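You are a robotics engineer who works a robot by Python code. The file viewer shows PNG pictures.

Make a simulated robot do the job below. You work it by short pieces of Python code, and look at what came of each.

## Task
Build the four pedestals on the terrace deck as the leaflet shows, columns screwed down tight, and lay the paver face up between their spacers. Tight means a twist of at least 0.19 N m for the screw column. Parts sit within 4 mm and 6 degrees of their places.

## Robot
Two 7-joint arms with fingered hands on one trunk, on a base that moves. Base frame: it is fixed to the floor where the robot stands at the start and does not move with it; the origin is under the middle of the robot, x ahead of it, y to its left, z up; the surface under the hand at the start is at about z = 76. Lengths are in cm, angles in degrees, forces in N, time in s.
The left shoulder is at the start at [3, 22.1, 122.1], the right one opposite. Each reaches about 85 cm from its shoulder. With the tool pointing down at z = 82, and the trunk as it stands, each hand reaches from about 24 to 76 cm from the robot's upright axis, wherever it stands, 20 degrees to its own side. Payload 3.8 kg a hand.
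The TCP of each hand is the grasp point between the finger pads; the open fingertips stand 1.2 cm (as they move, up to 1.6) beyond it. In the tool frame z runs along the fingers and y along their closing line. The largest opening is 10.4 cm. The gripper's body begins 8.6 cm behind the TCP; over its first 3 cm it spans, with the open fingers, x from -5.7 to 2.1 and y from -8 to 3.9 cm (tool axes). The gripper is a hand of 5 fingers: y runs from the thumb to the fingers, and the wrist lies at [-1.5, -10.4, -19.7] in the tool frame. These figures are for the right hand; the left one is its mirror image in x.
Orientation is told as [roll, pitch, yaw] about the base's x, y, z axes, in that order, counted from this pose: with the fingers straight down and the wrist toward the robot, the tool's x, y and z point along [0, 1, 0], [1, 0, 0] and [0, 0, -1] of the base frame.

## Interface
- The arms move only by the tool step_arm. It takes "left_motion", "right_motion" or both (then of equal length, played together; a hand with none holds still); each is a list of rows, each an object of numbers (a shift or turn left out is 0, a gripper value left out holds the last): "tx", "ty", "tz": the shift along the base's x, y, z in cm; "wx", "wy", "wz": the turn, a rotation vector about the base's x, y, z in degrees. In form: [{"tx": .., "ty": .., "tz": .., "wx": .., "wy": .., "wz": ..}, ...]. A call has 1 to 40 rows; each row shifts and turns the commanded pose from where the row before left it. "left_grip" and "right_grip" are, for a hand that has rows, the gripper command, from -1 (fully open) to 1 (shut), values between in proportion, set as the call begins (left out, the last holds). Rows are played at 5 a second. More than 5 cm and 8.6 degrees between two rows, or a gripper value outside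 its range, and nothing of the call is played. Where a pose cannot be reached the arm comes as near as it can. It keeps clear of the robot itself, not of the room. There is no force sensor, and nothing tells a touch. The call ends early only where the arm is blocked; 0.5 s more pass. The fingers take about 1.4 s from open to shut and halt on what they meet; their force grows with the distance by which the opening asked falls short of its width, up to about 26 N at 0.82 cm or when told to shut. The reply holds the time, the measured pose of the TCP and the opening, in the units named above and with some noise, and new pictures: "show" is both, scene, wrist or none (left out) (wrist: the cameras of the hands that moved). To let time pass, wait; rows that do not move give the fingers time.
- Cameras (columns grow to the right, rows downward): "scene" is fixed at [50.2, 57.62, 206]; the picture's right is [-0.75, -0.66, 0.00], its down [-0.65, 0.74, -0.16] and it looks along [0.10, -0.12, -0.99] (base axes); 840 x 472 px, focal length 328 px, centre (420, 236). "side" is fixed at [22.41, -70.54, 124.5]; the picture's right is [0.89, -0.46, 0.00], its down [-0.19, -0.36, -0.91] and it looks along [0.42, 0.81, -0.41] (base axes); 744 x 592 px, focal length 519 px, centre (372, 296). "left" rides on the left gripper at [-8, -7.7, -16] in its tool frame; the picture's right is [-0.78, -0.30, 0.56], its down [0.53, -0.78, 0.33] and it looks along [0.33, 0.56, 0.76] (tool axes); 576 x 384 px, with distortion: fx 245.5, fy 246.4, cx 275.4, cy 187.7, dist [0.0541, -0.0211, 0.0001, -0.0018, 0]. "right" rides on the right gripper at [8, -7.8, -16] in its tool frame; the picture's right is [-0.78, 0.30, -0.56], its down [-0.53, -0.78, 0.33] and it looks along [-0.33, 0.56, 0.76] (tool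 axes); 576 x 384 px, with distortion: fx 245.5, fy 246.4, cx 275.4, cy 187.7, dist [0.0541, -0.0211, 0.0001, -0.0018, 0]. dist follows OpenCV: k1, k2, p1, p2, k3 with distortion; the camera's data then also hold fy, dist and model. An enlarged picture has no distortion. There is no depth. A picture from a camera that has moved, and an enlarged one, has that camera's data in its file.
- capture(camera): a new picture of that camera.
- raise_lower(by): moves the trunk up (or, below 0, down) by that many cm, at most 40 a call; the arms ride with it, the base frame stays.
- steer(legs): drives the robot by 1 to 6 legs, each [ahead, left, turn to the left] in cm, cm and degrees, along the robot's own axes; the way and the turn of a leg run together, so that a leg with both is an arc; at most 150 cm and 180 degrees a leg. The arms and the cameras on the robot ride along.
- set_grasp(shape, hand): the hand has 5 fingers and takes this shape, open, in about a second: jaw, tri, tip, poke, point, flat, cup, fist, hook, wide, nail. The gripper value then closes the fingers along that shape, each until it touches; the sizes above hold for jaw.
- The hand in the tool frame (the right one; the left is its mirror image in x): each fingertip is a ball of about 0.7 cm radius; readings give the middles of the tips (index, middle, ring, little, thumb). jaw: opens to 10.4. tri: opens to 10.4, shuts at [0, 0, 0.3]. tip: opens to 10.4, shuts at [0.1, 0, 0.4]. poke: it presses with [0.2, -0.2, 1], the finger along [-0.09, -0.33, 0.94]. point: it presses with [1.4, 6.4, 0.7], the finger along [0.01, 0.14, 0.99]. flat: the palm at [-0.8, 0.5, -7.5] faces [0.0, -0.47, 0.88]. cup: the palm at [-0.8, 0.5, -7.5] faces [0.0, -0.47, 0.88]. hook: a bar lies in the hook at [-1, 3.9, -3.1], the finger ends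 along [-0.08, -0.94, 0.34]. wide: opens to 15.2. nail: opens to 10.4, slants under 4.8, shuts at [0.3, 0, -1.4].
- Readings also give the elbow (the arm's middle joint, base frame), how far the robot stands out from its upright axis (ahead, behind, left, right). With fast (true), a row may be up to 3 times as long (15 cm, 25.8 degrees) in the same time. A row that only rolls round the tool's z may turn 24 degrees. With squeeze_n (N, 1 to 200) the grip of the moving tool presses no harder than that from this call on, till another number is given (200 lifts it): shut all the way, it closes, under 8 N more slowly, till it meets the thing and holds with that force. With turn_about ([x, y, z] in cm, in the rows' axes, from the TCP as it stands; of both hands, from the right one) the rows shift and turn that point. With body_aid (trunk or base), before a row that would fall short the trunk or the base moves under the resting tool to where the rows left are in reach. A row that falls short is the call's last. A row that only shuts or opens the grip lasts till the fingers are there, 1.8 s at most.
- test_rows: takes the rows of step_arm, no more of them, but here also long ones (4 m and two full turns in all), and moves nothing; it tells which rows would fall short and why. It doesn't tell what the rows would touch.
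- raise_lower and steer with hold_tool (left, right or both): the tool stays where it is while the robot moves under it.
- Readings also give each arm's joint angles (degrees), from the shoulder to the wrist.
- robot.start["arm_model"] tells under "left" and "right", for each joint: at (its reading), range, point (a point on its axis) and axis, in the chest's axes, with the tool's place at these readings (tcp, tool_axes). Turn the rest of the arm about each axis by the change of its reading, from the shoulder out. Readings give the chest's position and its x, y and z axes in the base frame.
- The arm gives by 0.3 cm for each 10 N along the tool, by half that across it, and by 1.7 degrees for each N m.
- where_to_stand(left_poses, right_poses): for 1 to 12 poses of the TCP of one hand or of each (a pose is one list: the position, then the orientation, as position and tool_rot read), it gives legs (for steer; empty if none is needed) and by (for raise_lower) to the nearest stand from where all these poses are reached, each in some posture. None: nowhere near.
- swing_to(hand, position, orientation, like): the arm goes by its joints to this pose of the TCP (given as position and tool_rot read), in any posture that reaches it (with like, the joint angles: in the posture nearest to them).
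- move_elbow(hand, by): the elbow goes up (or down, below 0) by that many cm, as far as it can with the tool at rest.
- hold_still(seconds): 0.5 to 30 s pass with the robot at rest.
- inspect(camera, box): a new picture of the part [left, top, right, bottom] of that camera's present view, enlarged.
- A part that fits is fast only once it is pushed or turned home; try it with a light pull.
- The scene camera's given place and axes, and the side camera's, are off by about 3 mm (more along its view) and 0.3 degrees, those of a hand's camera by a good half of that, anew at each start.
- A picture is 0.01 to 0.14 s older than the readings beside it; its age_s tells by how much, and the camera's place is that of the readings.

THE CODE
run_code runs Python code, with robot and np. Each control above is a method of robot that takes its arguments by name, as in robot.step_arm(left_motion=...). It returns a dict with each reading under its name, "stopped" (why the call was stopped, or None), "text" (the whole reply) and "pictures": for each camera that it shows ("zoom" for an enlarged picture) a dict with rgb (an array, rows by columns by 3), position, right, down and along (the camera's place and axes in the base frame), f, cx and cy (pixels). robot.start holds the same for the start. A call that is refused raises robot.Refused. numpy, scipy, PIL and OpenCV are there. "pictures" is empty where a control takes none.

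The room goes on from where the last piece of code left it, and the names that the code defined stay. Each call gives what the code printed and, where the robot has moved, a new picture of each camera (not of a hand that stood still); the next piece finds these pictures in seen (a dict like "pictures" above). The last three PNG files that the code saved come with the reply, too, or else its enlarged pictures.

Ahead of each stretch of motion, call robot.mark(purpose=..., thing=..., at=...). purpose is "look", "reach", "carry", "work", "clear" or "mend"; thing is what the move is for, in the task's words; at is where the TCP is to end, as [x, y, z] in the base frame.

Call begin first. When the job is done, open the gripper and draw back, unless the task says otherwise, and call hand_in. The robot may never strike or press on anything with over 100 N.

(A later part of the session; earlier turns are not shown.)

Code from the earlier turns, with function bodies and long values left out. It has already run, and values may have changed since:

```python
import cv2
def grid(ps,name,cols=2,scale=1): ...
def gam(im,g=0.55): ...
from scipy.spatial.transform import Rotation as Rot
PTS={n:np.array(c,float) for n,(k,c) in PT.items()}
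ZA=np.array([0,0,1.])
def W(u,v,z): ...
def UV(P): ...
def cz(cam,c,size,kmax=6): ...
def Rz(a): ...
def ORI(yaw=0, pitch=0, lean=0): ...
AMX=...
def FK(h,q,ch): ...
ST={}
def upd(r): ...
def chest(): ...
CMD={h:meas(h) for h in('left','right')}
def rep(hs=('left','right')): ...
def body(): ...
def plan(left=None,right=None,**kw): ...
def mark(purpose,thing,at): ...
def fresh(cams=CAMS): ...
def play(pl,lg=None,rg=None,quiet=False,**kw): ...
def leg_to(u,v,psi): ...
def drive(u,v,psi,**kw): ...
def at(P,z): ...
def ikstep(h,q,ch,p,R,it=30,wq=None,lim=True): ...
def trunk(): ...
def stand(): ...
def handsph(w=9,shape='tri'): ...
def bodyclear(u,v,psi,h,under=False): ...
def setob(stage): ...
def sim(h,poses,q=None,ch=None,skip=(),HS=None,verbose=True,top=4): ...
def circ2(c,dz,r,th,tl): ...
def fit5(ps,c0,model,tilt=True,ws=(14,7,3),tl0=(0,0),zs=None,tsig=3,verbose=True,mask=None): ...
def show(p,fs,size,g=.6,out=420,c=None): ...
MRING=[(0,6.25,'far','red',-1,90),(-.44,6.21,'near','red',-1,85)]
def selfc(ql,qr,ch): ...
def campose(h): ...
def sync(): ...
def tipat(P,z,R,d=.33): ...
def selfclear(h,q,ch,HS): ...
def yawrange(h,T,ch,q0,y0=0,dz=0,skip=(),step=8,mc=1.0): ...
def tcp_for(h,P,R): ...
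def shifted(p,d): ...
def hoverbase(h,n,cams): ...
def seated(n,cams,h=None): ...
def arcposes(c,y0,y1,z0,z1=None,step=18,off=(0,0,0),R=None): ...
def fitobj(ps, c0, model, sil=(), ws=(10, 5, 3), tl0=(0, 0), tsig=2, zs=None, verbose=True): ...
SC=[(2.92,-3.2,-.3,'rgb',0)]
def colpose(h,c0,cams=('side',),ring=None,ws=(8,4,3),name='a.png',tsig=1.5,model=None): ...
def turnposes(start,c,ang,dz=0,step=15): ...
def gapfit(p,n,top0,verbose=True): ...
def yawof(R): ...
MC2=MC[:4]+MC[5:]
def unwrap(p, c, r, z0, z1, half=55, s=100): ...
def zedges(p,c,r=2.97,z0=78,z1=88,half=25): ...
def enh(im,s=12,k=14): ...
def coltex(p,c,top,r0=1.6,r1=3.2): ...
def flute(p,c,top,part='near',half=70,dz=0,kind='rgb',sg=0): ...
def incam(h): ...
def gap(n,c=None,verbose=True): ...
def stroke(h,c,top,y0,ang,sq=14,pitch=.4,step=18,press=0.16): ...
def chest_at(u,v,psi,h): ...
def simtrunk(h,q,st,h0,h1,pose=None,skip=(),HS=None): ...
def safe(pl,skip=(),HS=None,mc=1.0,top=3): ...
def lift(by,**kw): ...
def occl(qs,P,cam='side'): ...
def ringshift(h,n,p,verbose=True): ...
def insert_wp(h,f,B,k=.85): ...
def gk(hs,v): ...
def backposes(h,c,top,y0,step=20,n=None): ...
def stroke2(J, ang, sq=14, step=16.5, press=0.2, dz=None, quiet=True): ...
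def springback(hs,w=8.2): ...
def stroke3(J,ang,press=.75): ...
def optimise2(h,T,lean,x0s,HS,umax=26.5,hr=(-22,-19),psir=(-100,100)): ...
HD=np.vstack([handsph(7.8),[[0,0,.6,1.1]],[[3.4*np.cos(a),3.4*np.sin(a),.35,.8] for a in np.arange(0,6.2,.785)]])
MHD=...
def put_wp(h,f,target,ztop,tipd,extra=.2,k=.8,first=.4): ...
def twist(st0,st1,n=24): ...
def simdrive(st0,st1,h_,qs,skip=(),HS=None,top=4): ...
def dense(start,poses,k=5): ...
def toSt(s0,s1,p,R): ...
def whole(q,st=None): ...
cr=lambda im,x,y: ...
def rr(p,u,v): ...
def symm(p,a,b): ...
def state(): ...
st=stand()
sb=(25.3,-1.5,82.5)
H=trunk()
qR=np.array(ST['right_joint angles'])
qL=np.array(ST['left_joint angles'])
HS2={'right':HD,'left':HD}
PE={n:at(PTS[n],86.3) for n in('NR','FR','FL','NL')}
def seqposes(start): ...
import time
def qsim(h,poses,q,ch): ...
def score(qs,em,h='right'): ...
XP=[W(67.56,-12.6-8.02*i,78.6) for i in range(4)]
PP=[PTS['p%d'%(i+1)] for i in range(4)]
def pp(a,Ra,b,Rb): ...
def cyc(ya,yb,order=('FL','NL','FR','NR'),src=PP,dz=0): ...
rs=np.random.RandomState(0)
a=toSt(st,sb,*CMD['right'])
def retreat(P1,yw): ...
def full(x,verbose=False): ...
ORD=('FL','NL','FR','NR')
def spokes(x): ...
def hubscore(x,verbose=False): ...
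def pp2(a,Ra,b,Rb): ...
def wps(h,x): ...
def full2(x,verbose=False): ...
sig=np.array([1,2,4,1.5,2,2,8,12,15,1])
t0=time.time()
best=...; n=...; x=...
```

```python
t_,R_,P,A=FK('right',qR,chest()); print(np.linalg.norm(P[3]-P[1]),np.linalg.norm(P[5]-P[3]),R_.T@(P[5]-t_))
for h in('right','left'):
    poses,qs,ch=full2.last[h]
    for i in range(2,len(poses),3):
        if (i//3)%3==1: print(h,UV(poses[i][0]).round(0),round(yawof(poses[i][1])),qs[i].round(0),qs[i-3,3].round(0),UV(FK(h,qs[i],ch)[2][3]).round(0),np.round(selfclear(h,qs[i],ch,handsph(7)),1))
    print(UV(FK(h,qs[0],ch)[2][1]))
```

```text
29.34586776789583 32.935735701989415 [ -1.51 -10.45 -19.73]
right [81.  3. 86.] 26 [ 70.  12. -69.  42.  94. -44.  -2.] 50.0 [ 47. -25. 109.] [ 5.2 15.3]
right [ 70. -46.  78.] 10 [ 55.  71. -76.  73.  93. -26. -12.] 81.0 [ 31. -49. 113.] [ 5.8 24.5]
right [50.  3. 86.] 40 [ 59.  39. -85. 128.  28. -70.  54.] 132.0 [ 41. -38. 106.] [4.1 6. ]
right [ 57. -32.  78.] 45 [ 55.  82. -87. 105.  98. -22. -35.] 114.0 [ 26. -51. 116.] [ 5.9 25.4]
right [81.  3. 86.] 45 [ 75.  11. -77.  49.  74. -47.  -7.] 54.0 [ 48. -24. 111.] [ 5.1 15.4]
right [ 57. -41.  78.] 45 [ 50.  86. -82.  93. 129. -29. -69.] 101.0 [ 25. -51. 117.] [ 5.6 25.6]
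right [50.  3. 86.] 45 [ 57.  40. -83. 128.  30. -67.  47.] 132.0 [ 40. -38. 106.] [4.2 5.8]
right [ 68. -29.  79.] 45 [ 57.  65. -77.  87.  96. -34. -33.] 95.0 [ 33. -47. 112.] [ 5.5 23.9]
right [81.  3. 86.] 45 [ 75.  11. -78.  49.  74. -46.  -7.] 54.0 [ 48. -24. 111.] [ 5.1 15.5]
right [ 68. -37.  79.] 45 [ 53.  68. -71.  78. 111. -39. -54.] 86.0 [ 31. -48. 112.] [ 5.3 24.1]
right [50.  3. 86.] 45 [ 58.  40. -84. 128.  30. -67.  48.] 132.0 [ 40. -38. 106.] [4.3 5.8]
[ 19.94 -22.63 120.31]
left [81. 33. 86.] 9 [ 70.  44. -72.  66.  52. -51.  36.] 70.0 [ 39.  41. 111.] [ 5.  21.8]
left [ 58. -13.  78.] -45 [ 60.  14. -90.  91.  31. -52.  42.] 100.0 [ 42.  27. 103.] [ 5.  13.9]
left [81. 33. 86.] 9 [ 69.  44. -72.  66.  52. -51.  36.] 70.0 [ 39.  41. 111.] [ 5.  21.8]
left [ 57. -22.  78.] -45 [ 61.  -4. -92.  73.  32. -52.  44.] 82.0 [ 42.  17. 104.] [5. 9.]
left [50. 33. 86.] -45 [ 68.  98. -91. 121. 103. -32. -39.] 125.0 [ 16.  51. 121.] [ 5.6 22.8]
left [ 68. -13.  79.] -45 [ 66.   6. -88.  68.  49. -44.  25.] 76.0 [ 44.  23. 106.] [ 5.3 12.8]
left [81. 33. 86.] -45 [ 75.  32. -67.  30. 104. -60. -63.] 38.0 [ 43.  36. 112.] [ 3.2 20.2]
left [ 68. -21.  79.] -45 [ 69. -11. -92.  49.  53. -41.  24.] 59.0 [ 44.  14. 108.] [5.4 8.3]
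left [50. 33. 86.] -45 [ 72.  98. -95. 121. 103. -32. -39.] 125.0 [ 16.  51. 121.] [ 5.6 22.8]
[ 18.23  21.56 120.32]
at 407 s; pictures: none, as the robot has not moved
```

```python
def pens(qs,em,h):
    rng=AMX[h]['rng']; mg=np.minimum(qs-rng[:,0],rng[:,1]-qs).min(0); m=list(mg[[0,1,2,4,5,6]])+[qs[:,3].min()-15,(144-qs[:,3].max())*1.5,-qs[:,5].max()]
    return np.exp(-np.array(m)/7).sum()+max(0,em-.25)
def wps(h,x):
    if h=='right':
        RF=ORI(x[7],0,-30); R=ORI(45)
        wp=[(at(PE['FR'],90),RF),(PE['FR'],RF),(at(PE['FR'],91),RF)]+pp3(PTS['h1'],ORI(10),PE['NR'],ORI(x[9]))
        return wp+pp3(PP[2],R,PE['FR'],R)+pp3(PP[3],R,PE['NR'],ORI(x[9]))+pp3(XP[2],R,PE['FR'],R)+pp3(XP[3],R,PE['NR'],R)
    R=ORI(-45); RF=ORI(x[8])
    return [(at(PE['FL'],90),RF),(PE['FL'],RF),(at(PE['FL'],91),RF)]+pp3(PP[0],R,PE['FL'],ORI(-20))+pp3(PP[1],R,PE['NL'],R)+pp3(XP[0],R,PE['FL'],R)+pp3(XP[1],R,PE['NL'],R)
def pp3(a,Ra,b,Rb):
    mid=W(60,(UV(a)[1]+UV(b)[1])/2,90); Rm=ORI((yawof(Ra)+yawof(Rb))/2); near=UV(b)[0]<60
    return [(at(a,84),Ra),(a,Ra),(at(a,86),Ra)]+([(mid,Rm)] if near else [])+[(at(b,89),Rb),(b,Rb),(at(b,90),Rb)]+([(mid,Rm)] if near else [])
def full3(x,verbose=False):
    s_=tuple(x[:3]); hh=x[3]
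    if bodyclear(*s_,hh)[0]<2.5 or min(bodyclear(*s_,k)[0] for k in(-14,-10))<1.5 or hh>15: return 99
    sc=0; ch=chest_at(*s_,hh); full3.last={}
    for h in('right','left'):
        q0_=retreat((x[4],x[5],x[10]),x[6]) if h=='right' else qL[None]; q=q0_[-1]; a2=FK(h,q,chest_at(*s_,H))[:2]; Q=[q0_]
        for k in np.linspace(H,hh,8): q,e,P=ikstep(h,q,chest_at(*s_,k),*a2,it=4); Q.append(q[None])
        if e>.3: return 99
        poses=dense(a2,wps(h,x),3); qs,em=qsim(h,poses,q,ch); qa=np.vstack(Q+[qs]); sc+=pens(qa,em,h); full3.last[h]=(poses,qs,ch)
        if verbose: print(h,UV(a2[0]).round(0),q.round(0),round(em,2),qa.min(0).round(0),qa.max(0).round(0))
    return sc
x=np.array([16,-.5,2,-1,93,34,55,26,9,45,92.]); sig=np.array([1,2,4,1.5,2,2,8,12,15,12,1.5]); best=full3(x,True); print(best)
t0=time.time(); n=0
while time.time()-t0<80:
    y=x+sig*rs.randn(11)*(rs.rand(11)<.35); y[4]=np.clip(y[4],86,100); y[5]=np.clip(y[5],26,40); y[10]=np.clip(y[10],91,95); y[9]=np.clip(y[9],20,70); s=full3(y); n+=1
    if s<best: best,x=s,y
print(n,best,x.round(1)); full3(x,True); X3=x.copy()
q1=retreat((x[4],x[5],x[10]),x[6])[-1]; simdrive(sb,tuple(x[:3]),H,{'right':q1,'left':qL},HS=HS2,top=5)
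```

```text
right [ 62. -61.  92.] [ 56.  95. -78.  71. 149. -33. -21.] 0.04 [ 38.  10. -84.  42.  28. -73. -70.] [ 76. 121. -12. 133. 149. -22.  48.]
left [65. 13. 90.] [ 67.  53. -75. 106.  69. -52.   8.] 0.02 [  58.  -11. -101.   31.   30.  -78.  -63.] [ 95. 102. -56. 128. 107. -30.  46.]
0.6301236514124351
379 0.2590221969515361 [16.2 -3.  -1.2 -2.4 94.9 40.  56.8 15.4 44.1 60.8 95. ]
right [ 65. -68.  95.] [ 41.  83. -42.  57. 124. -48.  -9.] 0.23 [ 28.  -1. -74.  43.  26. -81. -55.] [ 74. 107. -12. 129. 134. -30.  38.]
left [66.  7. 90.] [ 69.  54. -74. 108.  70. -54.   9.] 0.01 [ 60.   2. -98.  41.  30. -78. -60.] [ 95. 111. -56. 130. 113. -33.  76.]
drive [-3.9  5.3  7.8 92.4] under 2.9 [('r:wall', (1.8, 42, 6)), ('l:NL', (2.0, 46, 13)), ('r:NR', (4.8, 0, 3)), ('r:leaf', (5.4, 47, 0)), ('l:FR', (8.2, 37, 23))]
at 407 s; pictures: none, as the robot has not moved
```

```python
mark('carry','head',at(PTS['FR'],86))
print(leg_to(*sb)); drive(*sb); state()
st=stand(); s5=(16.2,-3,-1.2); H5=-2.4
pl=plan(right=[(CMD['right'][0]+W(-.5,-2,5),None),(W(94.5,39.5,95),ORI(57,0,-30))],left=[(CMD['left'][0]+[0,0,3],None)],v=3)
qr=sim('right',dense(CMD['right'],pl['right'],5),HS=HD); print(sim.last['qs'][::5].round(0)); ql=sim('left',dense(CMD['left'],pl['left'],3),HS=HD)
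sm=(18.5,-2.5,50)
simdrive(st,sm,trunk(),{'right':qr,'left':ql},HS=HS2,top=5); simdrive(sm,s5,trunk(),{'right':qr,'left':ql},HS=HS2,top=5)
```

```text
[-20.76, -2.53, 0.01]
base uv [25.42 -1.65] head 82.39 chest [ 26.51   4.76 101.44] bow 19.0 [-10.0, 35.6] [63.1, 38.9, 53.1, 77.6] t 409.7
left uv [20.53 49.24 90.34] err [-0.02  0.05 -0.07] rot [-0.01 -0.02  0.  ] open 7.39 elb [-16.11  31.75  97.56] q [94.9, 58.2, -55.9, 122.1, 86.0, -78.0, 17.5]
right uv [101.74  46.91  81.28] err [-0.02 -0.01 -0.02] rot [ 0.04 -0.1   0.04] open 7.64 elb [77.84  7.63 95.15] q [48.3, 77.6, -15.3, 55.4, 90.2, -52.3, 19.3]
409.7 [-10.0, 35.6] [25.11, 4.29, 95.8] [24.68, 10.78, 101.44] [-0.0969, 0.9407, -0.3251] 0.0001
left uv [20.53 49.24 90.34] err [-0.02  0.05 -0.07] rot [-0.01 -0.02  0.  ] open 7.39 elb [-16.11  31.75  97.56] q [94.9, 58.2, -55.9, 122.1, 86.0, -78.0, 17.5]
right uv [101.74  46.91  81.28] err [-0.02 -0.01 -0.02] rot [ 0.04 -0.1   0.04] open 7.64 elb [77.84  7.63 95.15] q [48.3, 77.6, -15.3, 55.4, 90.2, -52.3, 19.3]
right err 0.0 q [ 52. 108. -34.  71. 134. -59.  -0.] margin 29 j5 el [ 77.  -0. 108.] [('wall', (3.2, 42, 0)), ('FR', (3.8, 5, 0)), ('NR', (4.9, 0, 0)), ('leaf', (5.1, 24, 6))]
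[[ 48.  78. -15.  56.  91. -52.  20.]
 [ 44.  81. -14.  58.  93. -52.  21.]
 [ 37.  89. -13.  62. 103. -50.  21.]
 [ 37.  98. -21.  65. 118. -48.  16.]
 [ 43. 102. -28.  67. 126. -50.  10.]
 [ 47. 105. -32.  69. 130. -53.   5.]
 [ 50. 107. -34.  70. 133. -57.   1.]]
left err 0.0 q [ 98.  57. -54. 120.  89. -81.  18.] margin 21 j4 el [-15.  32.  99.] [('NL', (25.8, 48, 2)), ('table', (27.0, 33, 0)), ('deck', (29.1, 48, 0)), ('NR', (33.6, 0, 0))]
drive [-1.5  5.5  7.9 91.3] under 3.5 [('r:wall', (4.8, 42, 13)), ('r:NR', (4.8, 0, 5)), ('r:leaf', (5.3, 47, 0)), ('l:NL', (7.5, 48, 23)), ('r:paver', (10.5, 51, 23))]
drive [-0.4  8.3 12.6 91.3] under 7.3 [('l:NL', (4.9, 46, 8)), ('r:wall', (7.0, 35, 0)), ('r:NR', (8.6, 0, 0)), ('l:FR', (10.0, 37, 23)), ('r:paver', (10.4, 51, 10))]
at 410 s; pictures: scene, right, left, side
```

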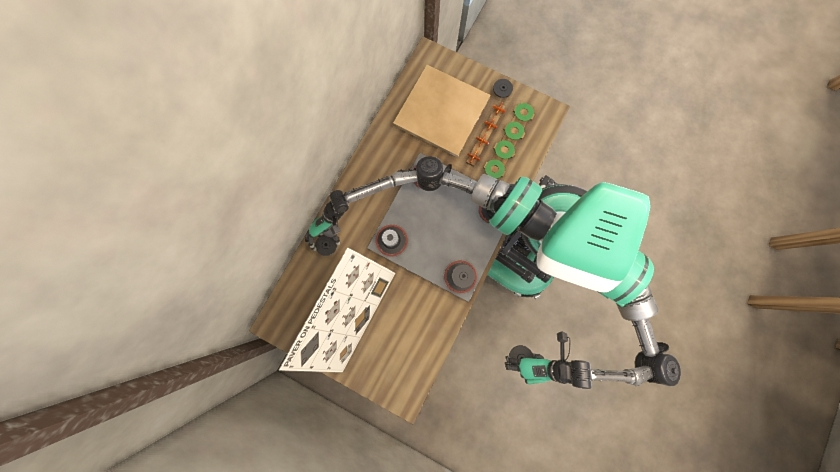

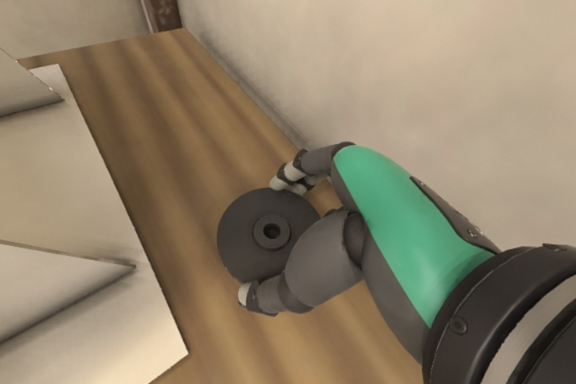

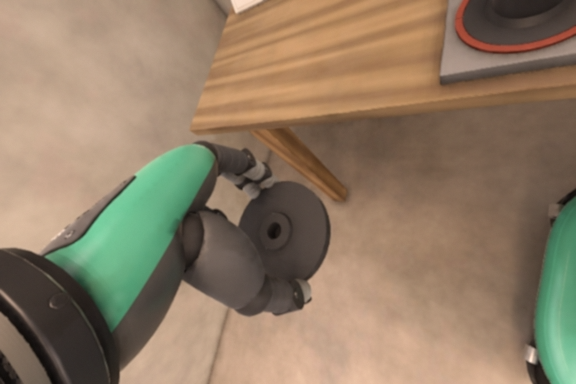

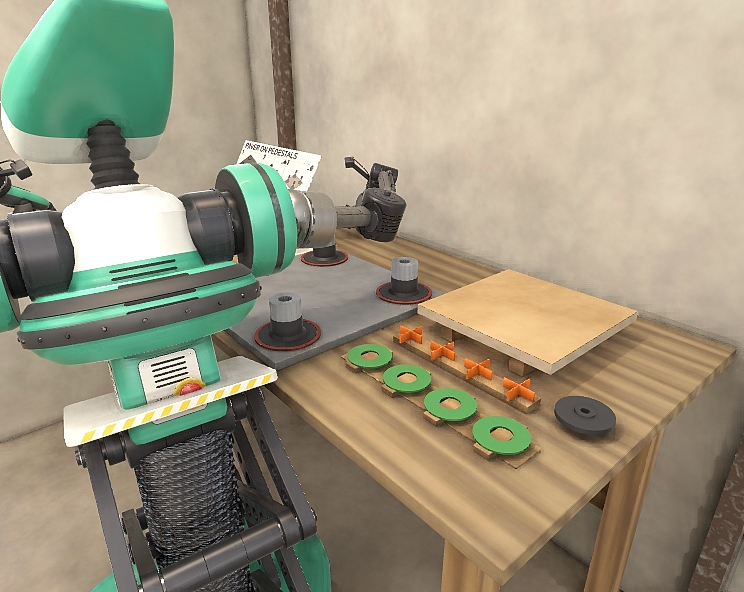

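```python
def legbetween(s0,s1):
    d=Rz(s0[2]).T@np.array([s1[0]-s0[0],s1[1]-s0[1],0]); a_=s1[2]-s0[2]; d=Rz(-a_/2)@d/np.sinc(np.radians(a_)/2/np.pi); return [round(float(d[0]),2),round(float(d[1]),2),round(float(a_),2)]
play(pl); state(); qr=ST['right_joint angles']; ql=ST['left_joint angles']; st=stand()
c=min(simdrive(st,sm,trunk(),{'right':qr,'left':ql},HS=HS2),simdrive(sm,s5,trunk(),{'right':qr,'left':ql},HS=HS2))
print(legbetween(st,sm),leg_to(*sm),legbetween(sm,s5))
if c>3.5 and abs(trunk()+19.5)<.5:
    r=robot.steer(legs=[legbetween(st,sm),legbetween(sm,s5)]); upd(r); print(r['stopped']); sync(); body(); rep()
    print([bodyclear(*stand(),k)[0].round(1) for k in(-19,-14,-10,-3)])
    for h in('left','right'): simtrunk(h,ST[h+'_joint angles'],stand(),trunk(),H5,HS=HD)
```

```text
left uv [20.59 49.26 93.41] err [0.04 0.07 0.  ] rot [0.07 0.04 0.  ] open 7.51 elb [-15.25  32.71  98.21] q [98.1, 56.1, -54.0, 119.8, 88.5, -81.8, 17.6]
right uv [94.48 39.56 94.88] err [-0.02  0.06 -0.12] rot [-0.14 -0.03 -0.01] open 7.73 elb [ 76.58   0.15 107.89] q [51.5, 107.8, -33.7, 70.7, 134.3, -58.8, -0.1]
412.0 [-10.0, 35.6] [25.11, 4.3, 95.8] [24.68, 10.73, 101.45] [-0.0969, 0.9409, -0.3245] 0.0
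left uv [20.59 49.26 93.41] err [0.04 0.07 0.  ] rot [0.07 0.04 0.  ] open 7.51 elb [-15.25  32.71  98.21] q [98.1, 56.1, -54.0, 119.8, 88.5, -81.8, 17.6]
right uv [94.48 39.56 94.88] err [-0.02  0.06 -0.12] rot [-0.14 -0.03 -0.01] open 7.73 elb [ 76.58   0.15 107.89] q [51.5, 107.8, -33.7, 70.7, 134.3, -58.8, -0.1]
drive [-1.5  5.5  7.9 91.3] under 3.5 [('r:wall', (4.8, 42, 14)), ('r:NR', (4.8, 0, 5)), ('r:leaf', (5.4, 47, 0)), ('l:NL', (7.5, 48, 23))]
drive [-0.4  8.3 12.6 91.3] under 7.3 [('l:NL', (5.0, 46, 8)), ('r:wall', (7.0, 35, 0)), ('r:NR', (8.6, 0, 0)), ('l:FR', (10.0, 37, 23))]
[-3.63, 6.07, -32.39] [-3.63, 6.07, -32.39] [-2.38, 0.51, -51.2]
None
base uv [16.6  -2.67] head -1.11 chest [ 22.81  -2.98 101.45] bow 19.0 [-10.0, 35.6] [56.4, 35.3, 52.6, 74.0] t 416.5
left uv [66.37  7.81 93.34] err [-0.05 -0.04  0.  ] rot [0.01 0.03 0.03] open 7.41 elb [45.53 41.49 98.21] q [98.1, 56.1, -54.0, 119.8, 88.5, -81.8, 17.6]
right uv [ 65.17 -66.7   94.86] err [-0.02 -0.01 -0.03] rot [-0.01 -0.04  0.03] open 7.3 elb [ 23.65 -53.85 107.42] q [51.5, 107.8, -33.7, 70.7, 134.3, -58.8, -0.1]
[np.float64(6.0), np.float64(6.8), np.float64(7.5), np.float64(8.6)]
trunk left err 0.0 [ 71.  55. -72. 109.  72. -57.   9.] [ 39.  41. 112.] [('NL', (5.8, 6)), ('FR', (9.7, 37)), ('NR', (12.4, 54))]
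trunk right err 0.0 [ 42.  85. -46.  59. 127. -46.  -9.] [ 24. -54. 117.] [('table', (18.3, 0)), ('deck', (23.4, 0)), ('NR', (25.6, 0))]
at 416 s; pictures: scene, right, left, side
```

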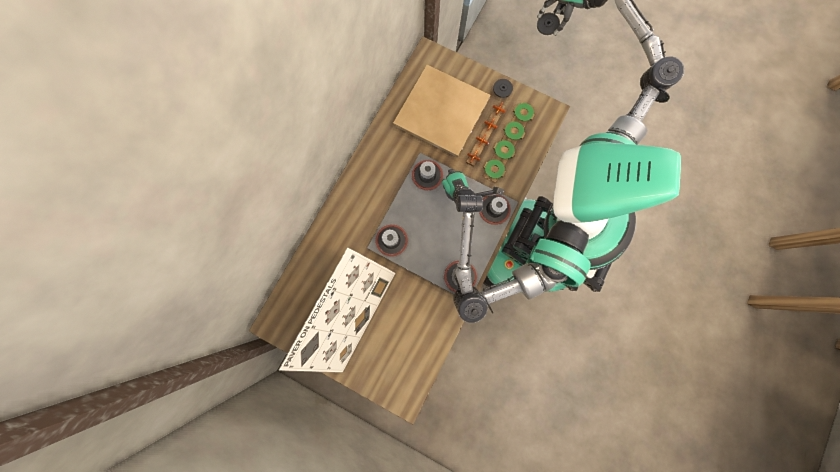

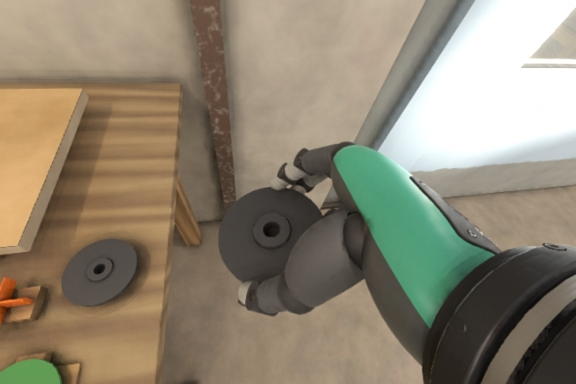

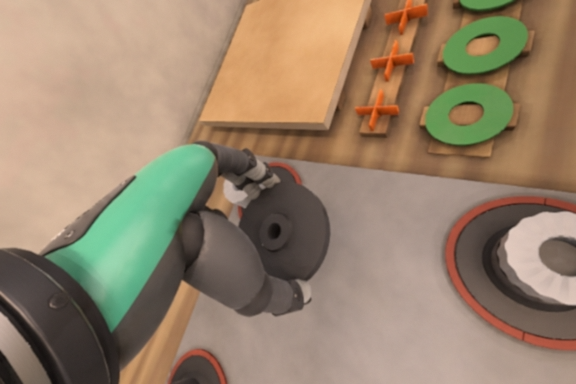

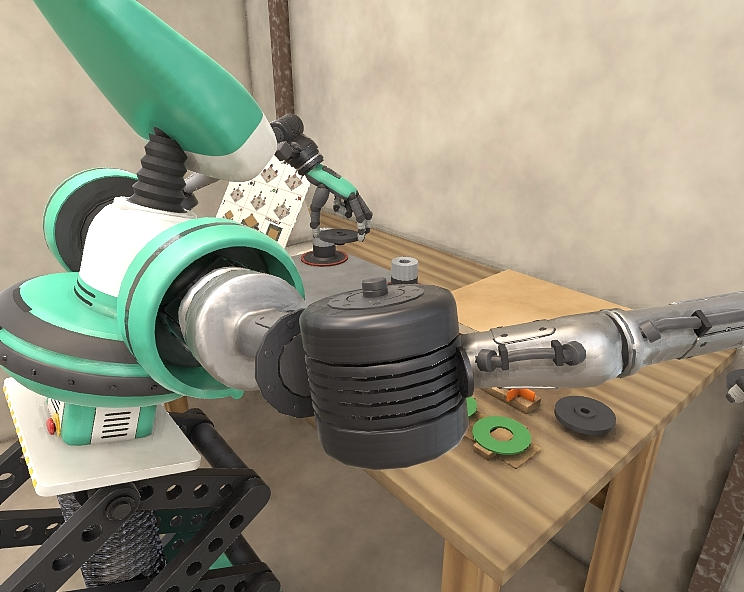

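```python
V2=dict(pav=cz('left',W(84,-20,81.5),40),p1=cz('left',PP[0],13),p2=cz('left',PP[1],13),x1=cz('left',XP[0],10),x2=cz('left',XP[1],10),NR=cz('left',PTS['NR'],17),h1=cz('right',PTS['h1'],14),pavR=cz('right',W(85,-36,81),36))
lift(H5-trunk()); sync(); rep()
def inhand(h,model,c0=None,**kw):
    p0,R=CMD[h]; c0=p0+[0,0,.1] if c0 is None else c0
    f=fitobj([cz(h,c0,13),cz('scene',c0,16)],c0,model,ws=(14,7,3),tsig=3,**kw); return f
fR=inhand('right',MHD); fL=inhand('left',MHD)
def carry(h,f,yaw,target,k=1):
    # hand pose that levels the held part, turns it to this yaw and puts its centre at target
    p0,R=CMD[h]; dR=Rz(yaw-yawof(R))@Rot.from_rotvec([-f['tl'][0]*k,-f['tl'][1]*k,0]).as_matrix(); return target+dR@(p0-f['c']),dR@R
tR=carry('right',fR,20,at(PTS['FR'],88.6),.8); tL=carry('left',fL,10,at(PTS['FL'],88.6),.8)
pl=plan(right=[(W(74,-25,93),ORI(0,0,-30)),(tR[0]+W(-1,-2,1.5),tR[1]),tR],left=[(tL[0]+W(-2,-3,1.8),tL[1]),tL],v=4.2)
print(len(pl['left'])); ok=safe(pl,HS=HD,mc=.5,skip=('FR','FL')); ql,qr=[sim(h,pl[h],HS=HD,verbose=False) for h in('left','right')]
print([occl({'left':ql,'right':qr},at(PTS[n],86)) for n in('FR','FL')])
```

```text
base uv [16.6  -2.67] head -1.01 chest [ 16.19  -3.06 119.81] bow 5.3 [-27.1, 18.5] [56.3, 35.3, 51.5, 74.0] t 419.6
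left uv [66.36  7.76 93.26] err [ 0.03 -0.03 -0.04] rot [0.03 0.03 0.04] open 7.64 elb [ 38.73  40.74 112.42] q [71.2, 54.5, -72.0, 109.2, 72.6, -57.0, 8.8]
right uv [ 65.25 -66.77  94.81] err [ 0.03 -0.08  0.04] rot [ 0.05  0.01 -0.02] open 7.56 elb [ 23.79 -54.27 116.81] q [40.9, 84.5, -44.4, 59.2, 126.3, -45.8, -9.0]
uv [ 65.27 -66.58  95.02] tilt [-9.93  3.13] inl 458 490
uv [66.68  7.67 93.3 ] tilt [-0.53  2.43] inl 269 380
19
left err 0.0 q [ 70.  55. -71.  76.  55. -54.  38.] margin 34 j4 el [ 38.  41. 112.] [('leaf', (4.8, 42, 18)), ('wedge', (12.4, 42, 18)), ('NR', (12.6, 54, 0))]
right err 0.0 q [ 66.   7. -57.  44.  84. -47.   8.] margin 30 j2 el [ 46. -27. 107.] [('paver', (6.0, 51, 15)), ('deck', (12.1, 23, 18)), ('table', (14.3, 23, 18))]
[0.8, -1.5]
at 420 s; pictures: scene, side, 890_zoom.png, 891_zoom.png, 892_zoom.png
```

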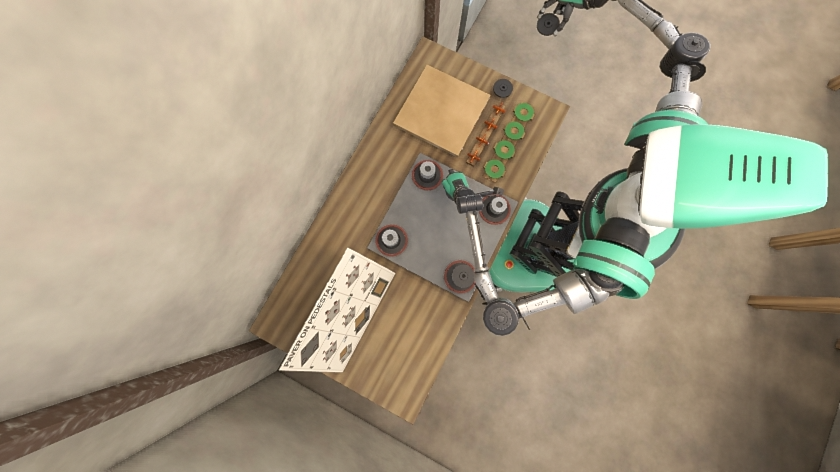

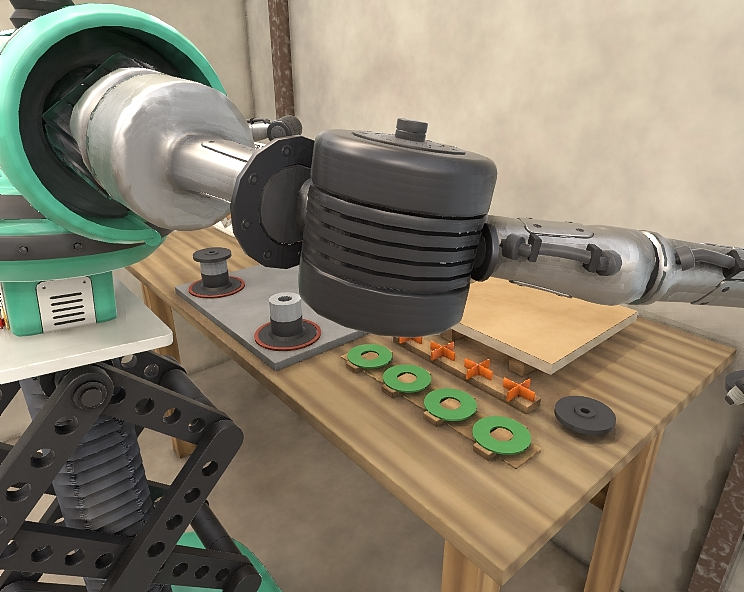

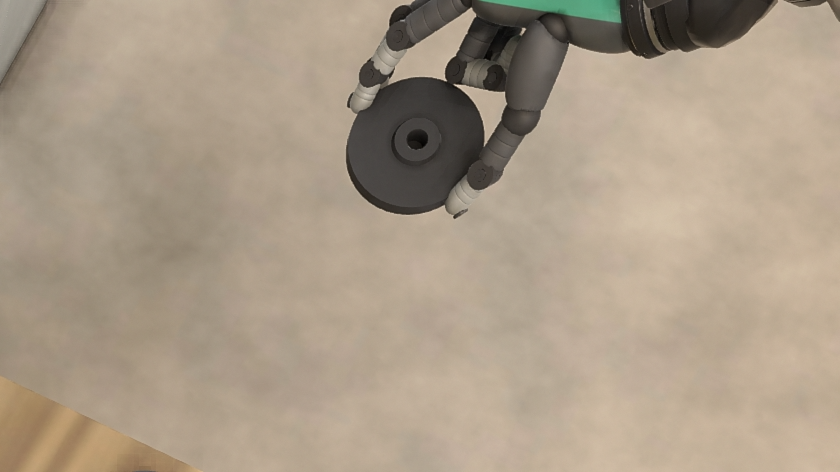

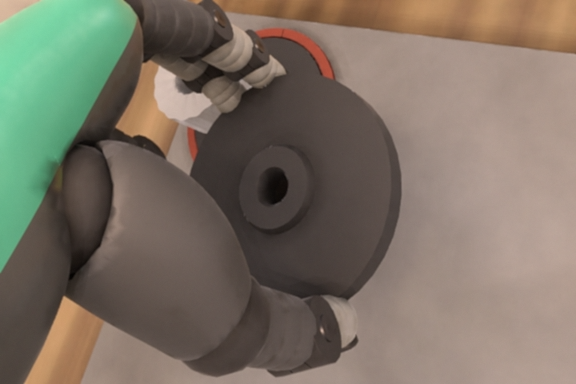

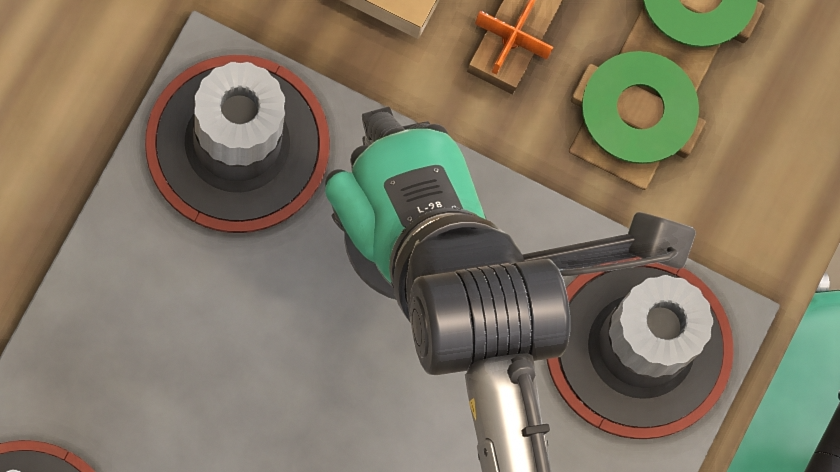

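```python
tR=carry('right',fR,20,at(PTS['FR'],88.7),1.05)
pl=plan(right=[(W(74,-25,93),Rz(-20)@tR[1]),(tR[0]+W(-1,-2,1.5),tR[1]),tR],left=[(tL[0]+W(-2,-3,1.8),tL[1]),tL],v=4.2)
mark('carry','head',tR[0])
if safe(pl,HS=HD,mc=.5,skip=('FR','FL')): play(pl); sync()
def column(n,cams):
    c0=at(PTS[n],85.47); return c0
OUT=[]; FH={}
for h,n in(('right','FR'),('left','FL')):
    c=at(PTS[n],88.7); ph=ringshift(h,n,cz(h,c-[0,0,1],14)); ps=[ph,cz('side',c-[0,0,1.5],14),cz('scene',c,16)]
    use=[0,1,2] if h=='right' else [0,2]
    FH[h]=fitobj([ps[i] for i in use],c,MHD,ws=(14,7,3),tsig=3); print(CMD[h][1].T@(FH[h]['c']-CMD[h][0]))
    OUT+=[show(p,[FH[h]],14,out=460,c=c-[0,0,1.5]) for p in ps]
grid(OUT,'a.png',3)
```

```text
left err 0.0 q [ 70.  55. -71.  76.  55. -54.  38.] margin 34 j4 el [ 38.  41. 112.] [('leaf', (4.8, 42, 18)), ('wedge', (12.4, 42, 18)), ('NR', (12.6, 54, 0))]
right err 0.0 q [ 67.   7. -60.  42.  90. -46.   6.] margin 30 j2 el [ 46. -27. 107.] [('paver', (5.9, 51, 15)), ('deck', (12.0, 23, 18)), ('table', (14.2, 23, 18))]
left uv [80.55 33.22 88.69] err [0.05 0.06 0.1 ] rot [ 0.14 -0.19 -0.03] open 7.44 elb [ 38.06  41.23 111.97] q [68.3, 54.8, -68.5, 75.8, 53.7, -54.1, 37.3]
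right uv [80.71  2.6  88.63] err [-0.07 -0.23  0.2 ] rot [ 0.06 -0.35  0.12] open 7.52 elb [ 46.27 -27.02 107.15] q [67.0, 7.5, -58.5, 42.6, 89.5, -46.4, 5.1]
right ring shift [-0.04  0.03 -0.  ] 49 58
uv [80.96  2.74 88.81] tilt [-1.13 -0.92] inl 556 656
[ 0.21  0.17 -0.15]
left ring shift [-0.04  0.01 -0.  ] 50 75
uv [80.98 33.52 88.53] tilt [-0.03  0.09] inl 242 380
[0.21 0.43 0.12]
at 424 s; pictures: scene, right, left, side, a.png
```

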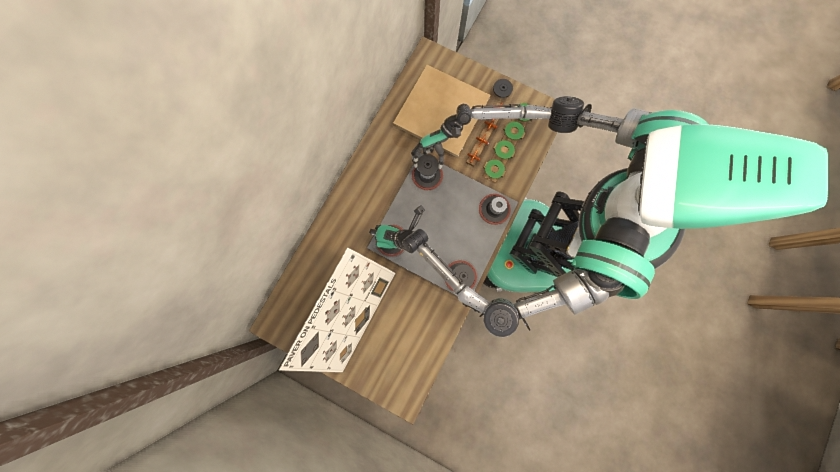

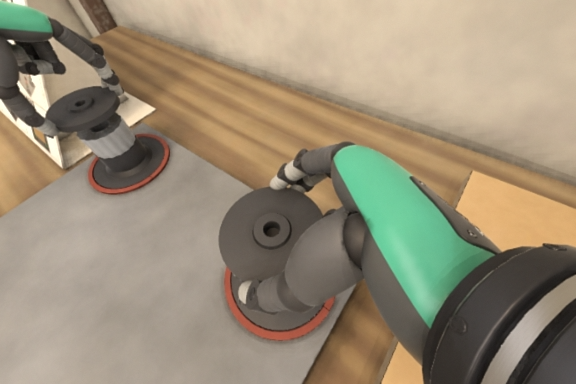

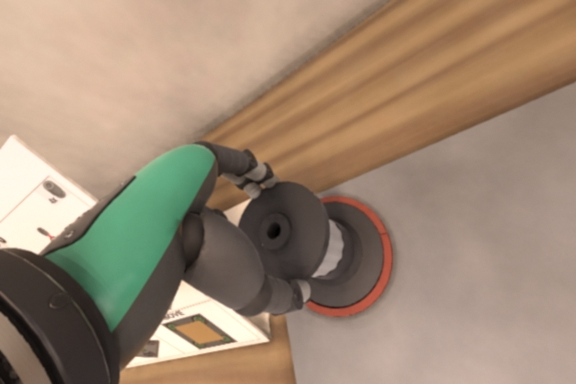

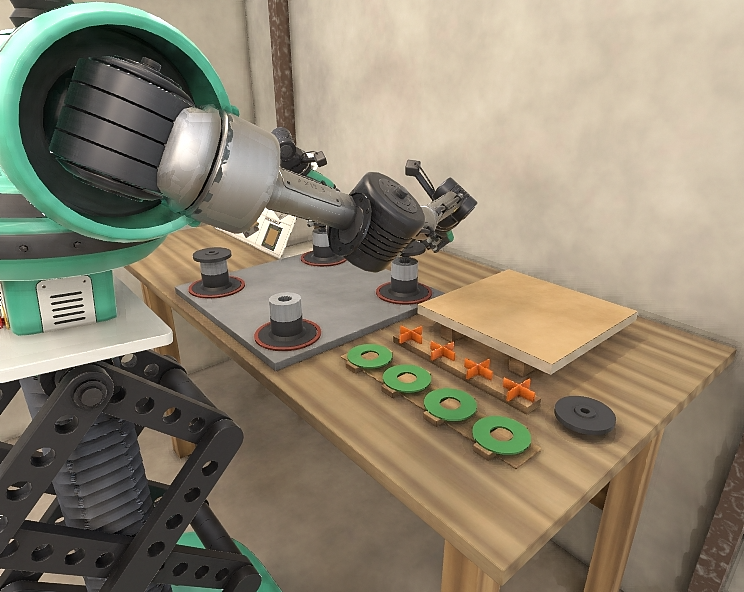

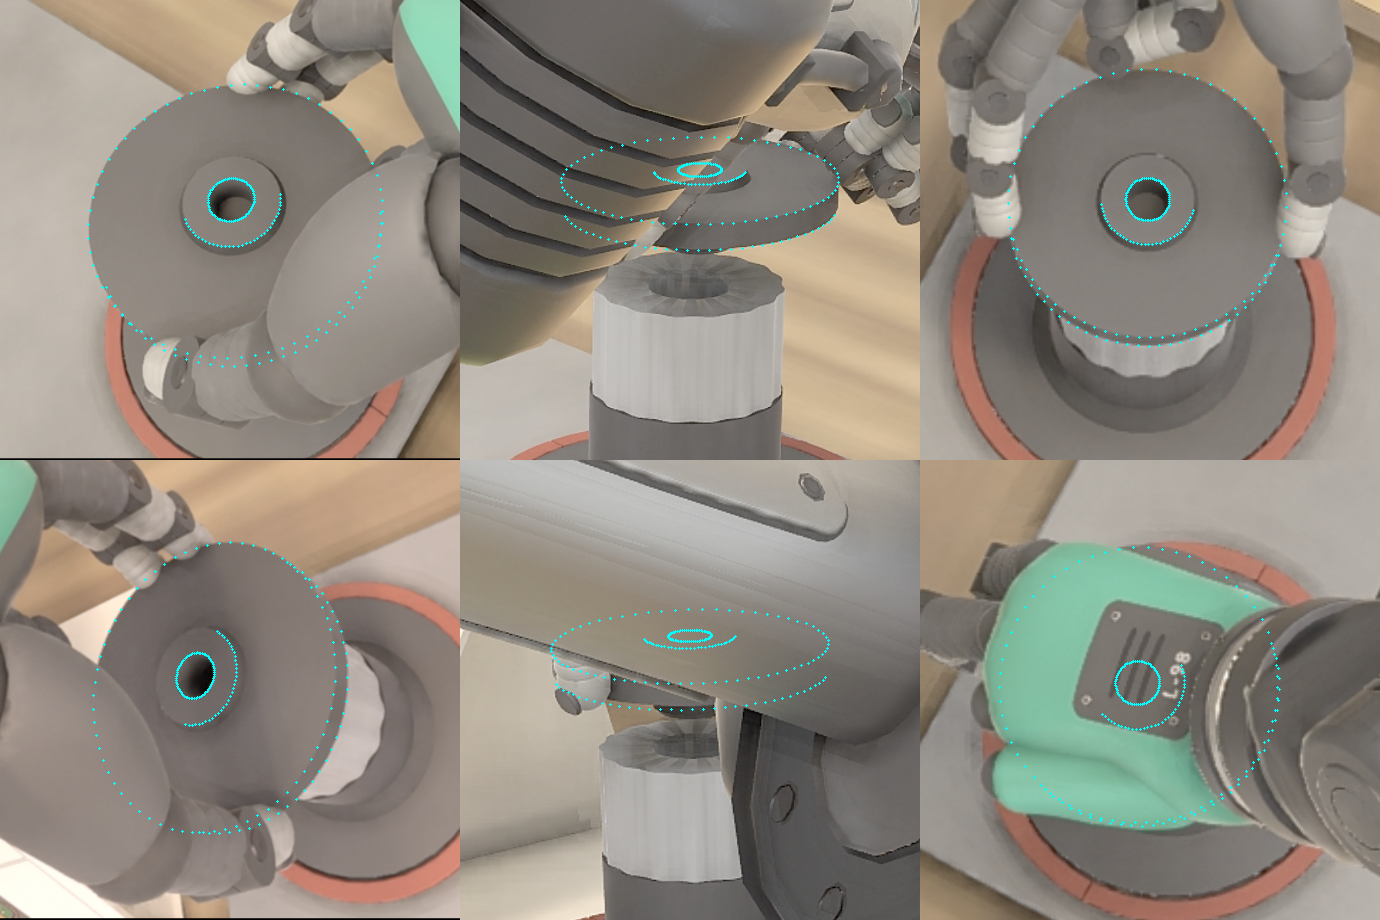

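```python
c=at(PTS['FL'],88.6); pl_=ringshift('left','FL',cz('left',c-[0,0,1],14)); pr_=ringshift('right','FL',cz('right',c-[0,0,2],16))
FH['left']=fitobj([pl_,pr_],c,MHD,ws=(14,7,3),tsig=3); print(CMD['left'][1].T@(FH['left']['c']-CMD['left'][0]))
cFL=fitobj([pr_,cz('side',c-[0,0,4],14)],at(PTS['FL'],85.47),[MC2[3],MC2[4]],sil=SC,ws=(10,5,3),tsig=.1,zs=.02)
ps_=cz('side',at(PTS['FR'],84),14); pl2=ringshift('left','FR',cz('left',at(PTS['FR'],84),16)); 
cFR=fitobj([ps_],at(PTS['FR'],85.47),[MC2[1],MC2[3],MC2[4]],sil=SC,ws=(10,5,3),tsig=.1,zs=.005)
cFR2=fitobj([ps_,cz('scene',at(PTS['FR'],84),16)],at(PTS['FR'],85.47),[MC2[1]+(('side',),),MC2[3],MC2[4]+(('side',),)],ws=(10,5,3),tsig=.1,zs=.05)
grid([show(pr_,[FH['left'],cFL],15,out=500,c=c-[0,0,2]),show(ps_,[cFR,cFR2],14,out=500),gam(cv2.resize(pl2['rgb'],None,fx=.9,fy=.9),.7)],'a.png',3)
```

```text
left ring shift [-0.04  0.01 -0.  ] 50 75
right ring shift [-0.19 -0.31  0.  ] 49 97
uv [80.98 33.63 88.33] tilt [0.51 0.28] inl 372 503
[0.32 0.44 0.31]
uv [80.8  32.84 85.51] tilt [-0.05  0.07] inl 183 220
Traceback (most recent call last):
  File "code71", line 6, in ringshift
    fr=fit5([cz(h,PTS[n],17)],PTS[n],MRING,tilt=False,zs=.002,ws=(7,3,2),verbose=False); d=PTS[n]-fr['c']
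  File "code33", line 20, in fit5
    s=least_squares(res,x); x=s.x
  File "code33", line 18, in res
    r=pix(x)/fs; r=np.sign(r)*np.sqrt(np.log1p(r*r))
      ~~~^^^
  File "code33", line 15, in pix
    def pix(x): return np.concatenate([((proj(p,circ2(x[:3],m[0],m[1],th,x[3:]))-q)*N).sum(1) for p,m,q,N,th in E if len(th)])
                       ~~~~~~~~~~~~~~^^^^^^^^^^^^^^^^^^^^^^^^^^^^^^^^^^^^^^^^^^^^^^^^^^^^^^^^^^^^^^^^^^^^^^^^^^^^^^^^^^^^^^^^^
ValueError: need at least one array to concatenate
at 424 s; pictures: 911_zoom.png, 912_zoom.png, 913_zoom.png
```

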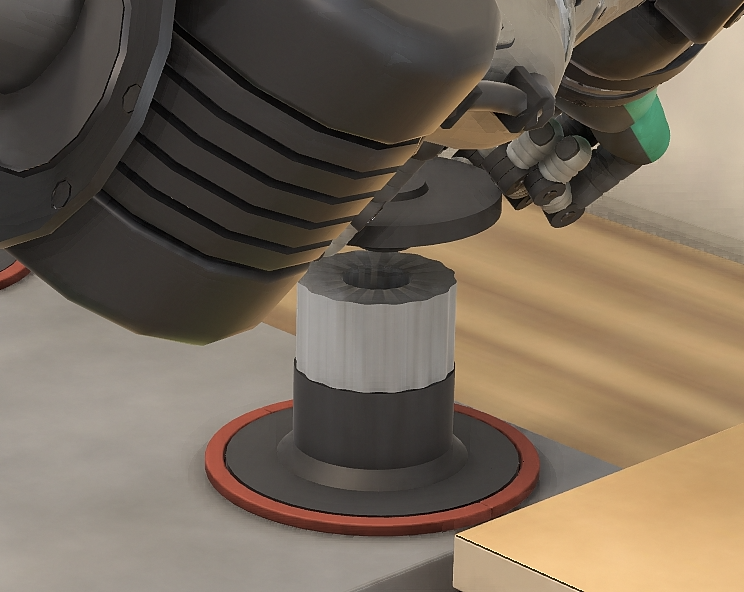

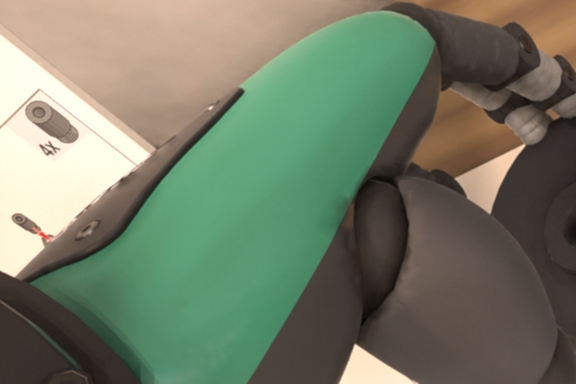

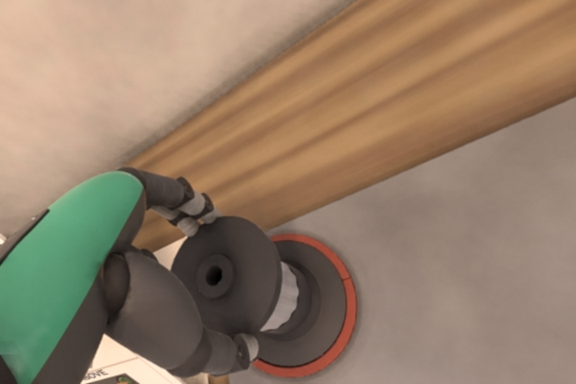

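```python
pr0=cz('right',c-[0,0,4],18)
fr=fit5([pr0],PTS['FL'],MRING,tilt=False,zs=.002,ws=(14,7,3,2)); 
cFR=fitobj([ps_],at(PTS['FR'],85.47),[MC2[1],MC2[3],MC2[4]],sil=SC,ws=(10,5,3),tsig=.1,zs=.005)
c1=fitobj([pr0],at(PTS['FL'],85.47),[MC2[3],MC2[4]],sil=SC,ws=(10,5,3),tsig=.1,zs=.005)
h1_=fitobj([pr0],c,MHD,ws=(14,7,3),tsig=.5,zs=.02)
c2=fitobj([pl_],at(PTS['FL'],85.47),[MC2[3]],sil=SC,ws=(10,5,3),tsig=.1,zs=.005)
fr['model']=MRING
grid([show(pr0,[h1_,c1,fr],18,out=600,c=c-[0,0,5]),show(ps_,[cFR],14,out=600),show(pl_,[FH['left'],c2],14,out=600,c=c-[0,0,2])],'a.png',3); print(MRING,MHD)
```

```text
uv [80.99 33.68 78.29] tilt [-0.  0.] inl 53 99 sd [0.01 0.01 0.  ] [0.01 0.01]
uv [80.74  2.87 85.47] tilt [-0.03  0.  ] inl 181 182
uv [81.01 33.19 85.47] tilt [-0.02 -0.03] inl 125 132
uv [81.04 33.45 88.56] tilt [0.02 0.69] inl 245 273
uv [80.88 33.3  85.47] tilt [0.01 0.02] inl 53 68
[(0, 6.25, 'far', 'red', -1, 90), (-0.44, 6.21, 'near', 'red', -1, 85)] [(0, 4.19, 'far', 'log', 1, 100), (0, 4.19, 'near', 'log', -1, 80), (-0.8, 4.19, 'near', 'log', 1, 75), (0.3, 0.66, 'all', 'log', 1), (0.3, 1.4, 'near', 'log', -1, 80)]
at 424 s; pictures: a.png
```

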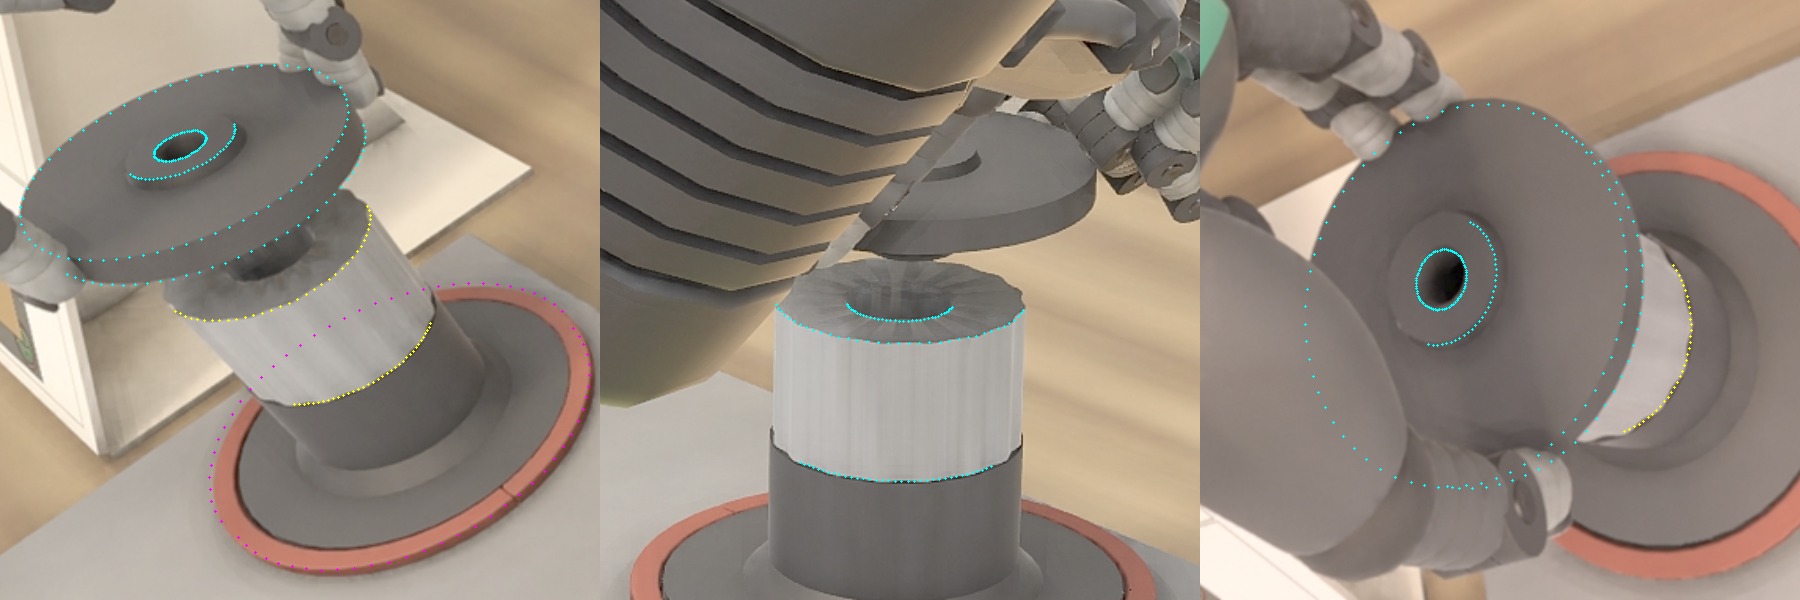

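```python
FH['left']=dict(FH['left'],c=W(80.97,33.53,88.54),tl=np.zeros(2),ax=ZA)
COL={'FL':W(80.88,33.31,85.47),'FR':W(80.74,2.86,85.47)}
pl=plan(left=put_wp('left',FH['left'],COL['FL'],86.25,2.0),right=put_wp('right',FH['right'],COL['FR'],86.25,2.0),v=.55,blend=0)
play(pl); 
OUT=[]; fresh(('left','right'))
for h,n in(('right','FR'),('left','FL')):
    c=at(COL[n],86.3); ph=ringshift(h,n,cz(h,c-[0,0,1],14)); ps=[ph,cz('scene',c,16) if h=='right' else shifted(cz('right',c,16),W(-.13,.1,0)),cz('side',c-[0,0,1],14)]
    FH[h]=fitobj(ps[:2],c,MHD,ws=(14,7,3),tsig=3)
    OUT+=[show(p,[FH[h]],14,out=460,c=c-[0,0,1]) for p in ps]
grid(OUT,'a.png',3)
```

```text
left uv [80.46 33.17 86.23] err [-0.04  0.16  0.08] rot [-0.24  0.25 -0.06] open 7.61 elb [ 38.43  40.67 111.5 ] q [67.4, 53.7, -70.8, 73.9, 53.1, -51.2, 38.5]
right uv [80.4   2.84 85.84] err [-0.18  0.08  0.04] rot [-0.01  0.26 -0.11] open 7.36 elb [ 46.1  -25.36 106.51] q [65.2, 4.5, -56.5, 36.4, 91.5, -45.6, -0.8]
right ring shift [ 0.22 -0.06 -0.  ] 43 54
uv [80.68  2.94 86.31] tilt [ 1.24 -0.76] inl 418 455
left ring shift [ 0.01 -0.07 -0.  ] 46 69
uv [80.42 33.19 86.5 ] tilt [-1.69  0.52] inl 332 460
at 426 s; pictures: scene, right, left, side, a.png
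```

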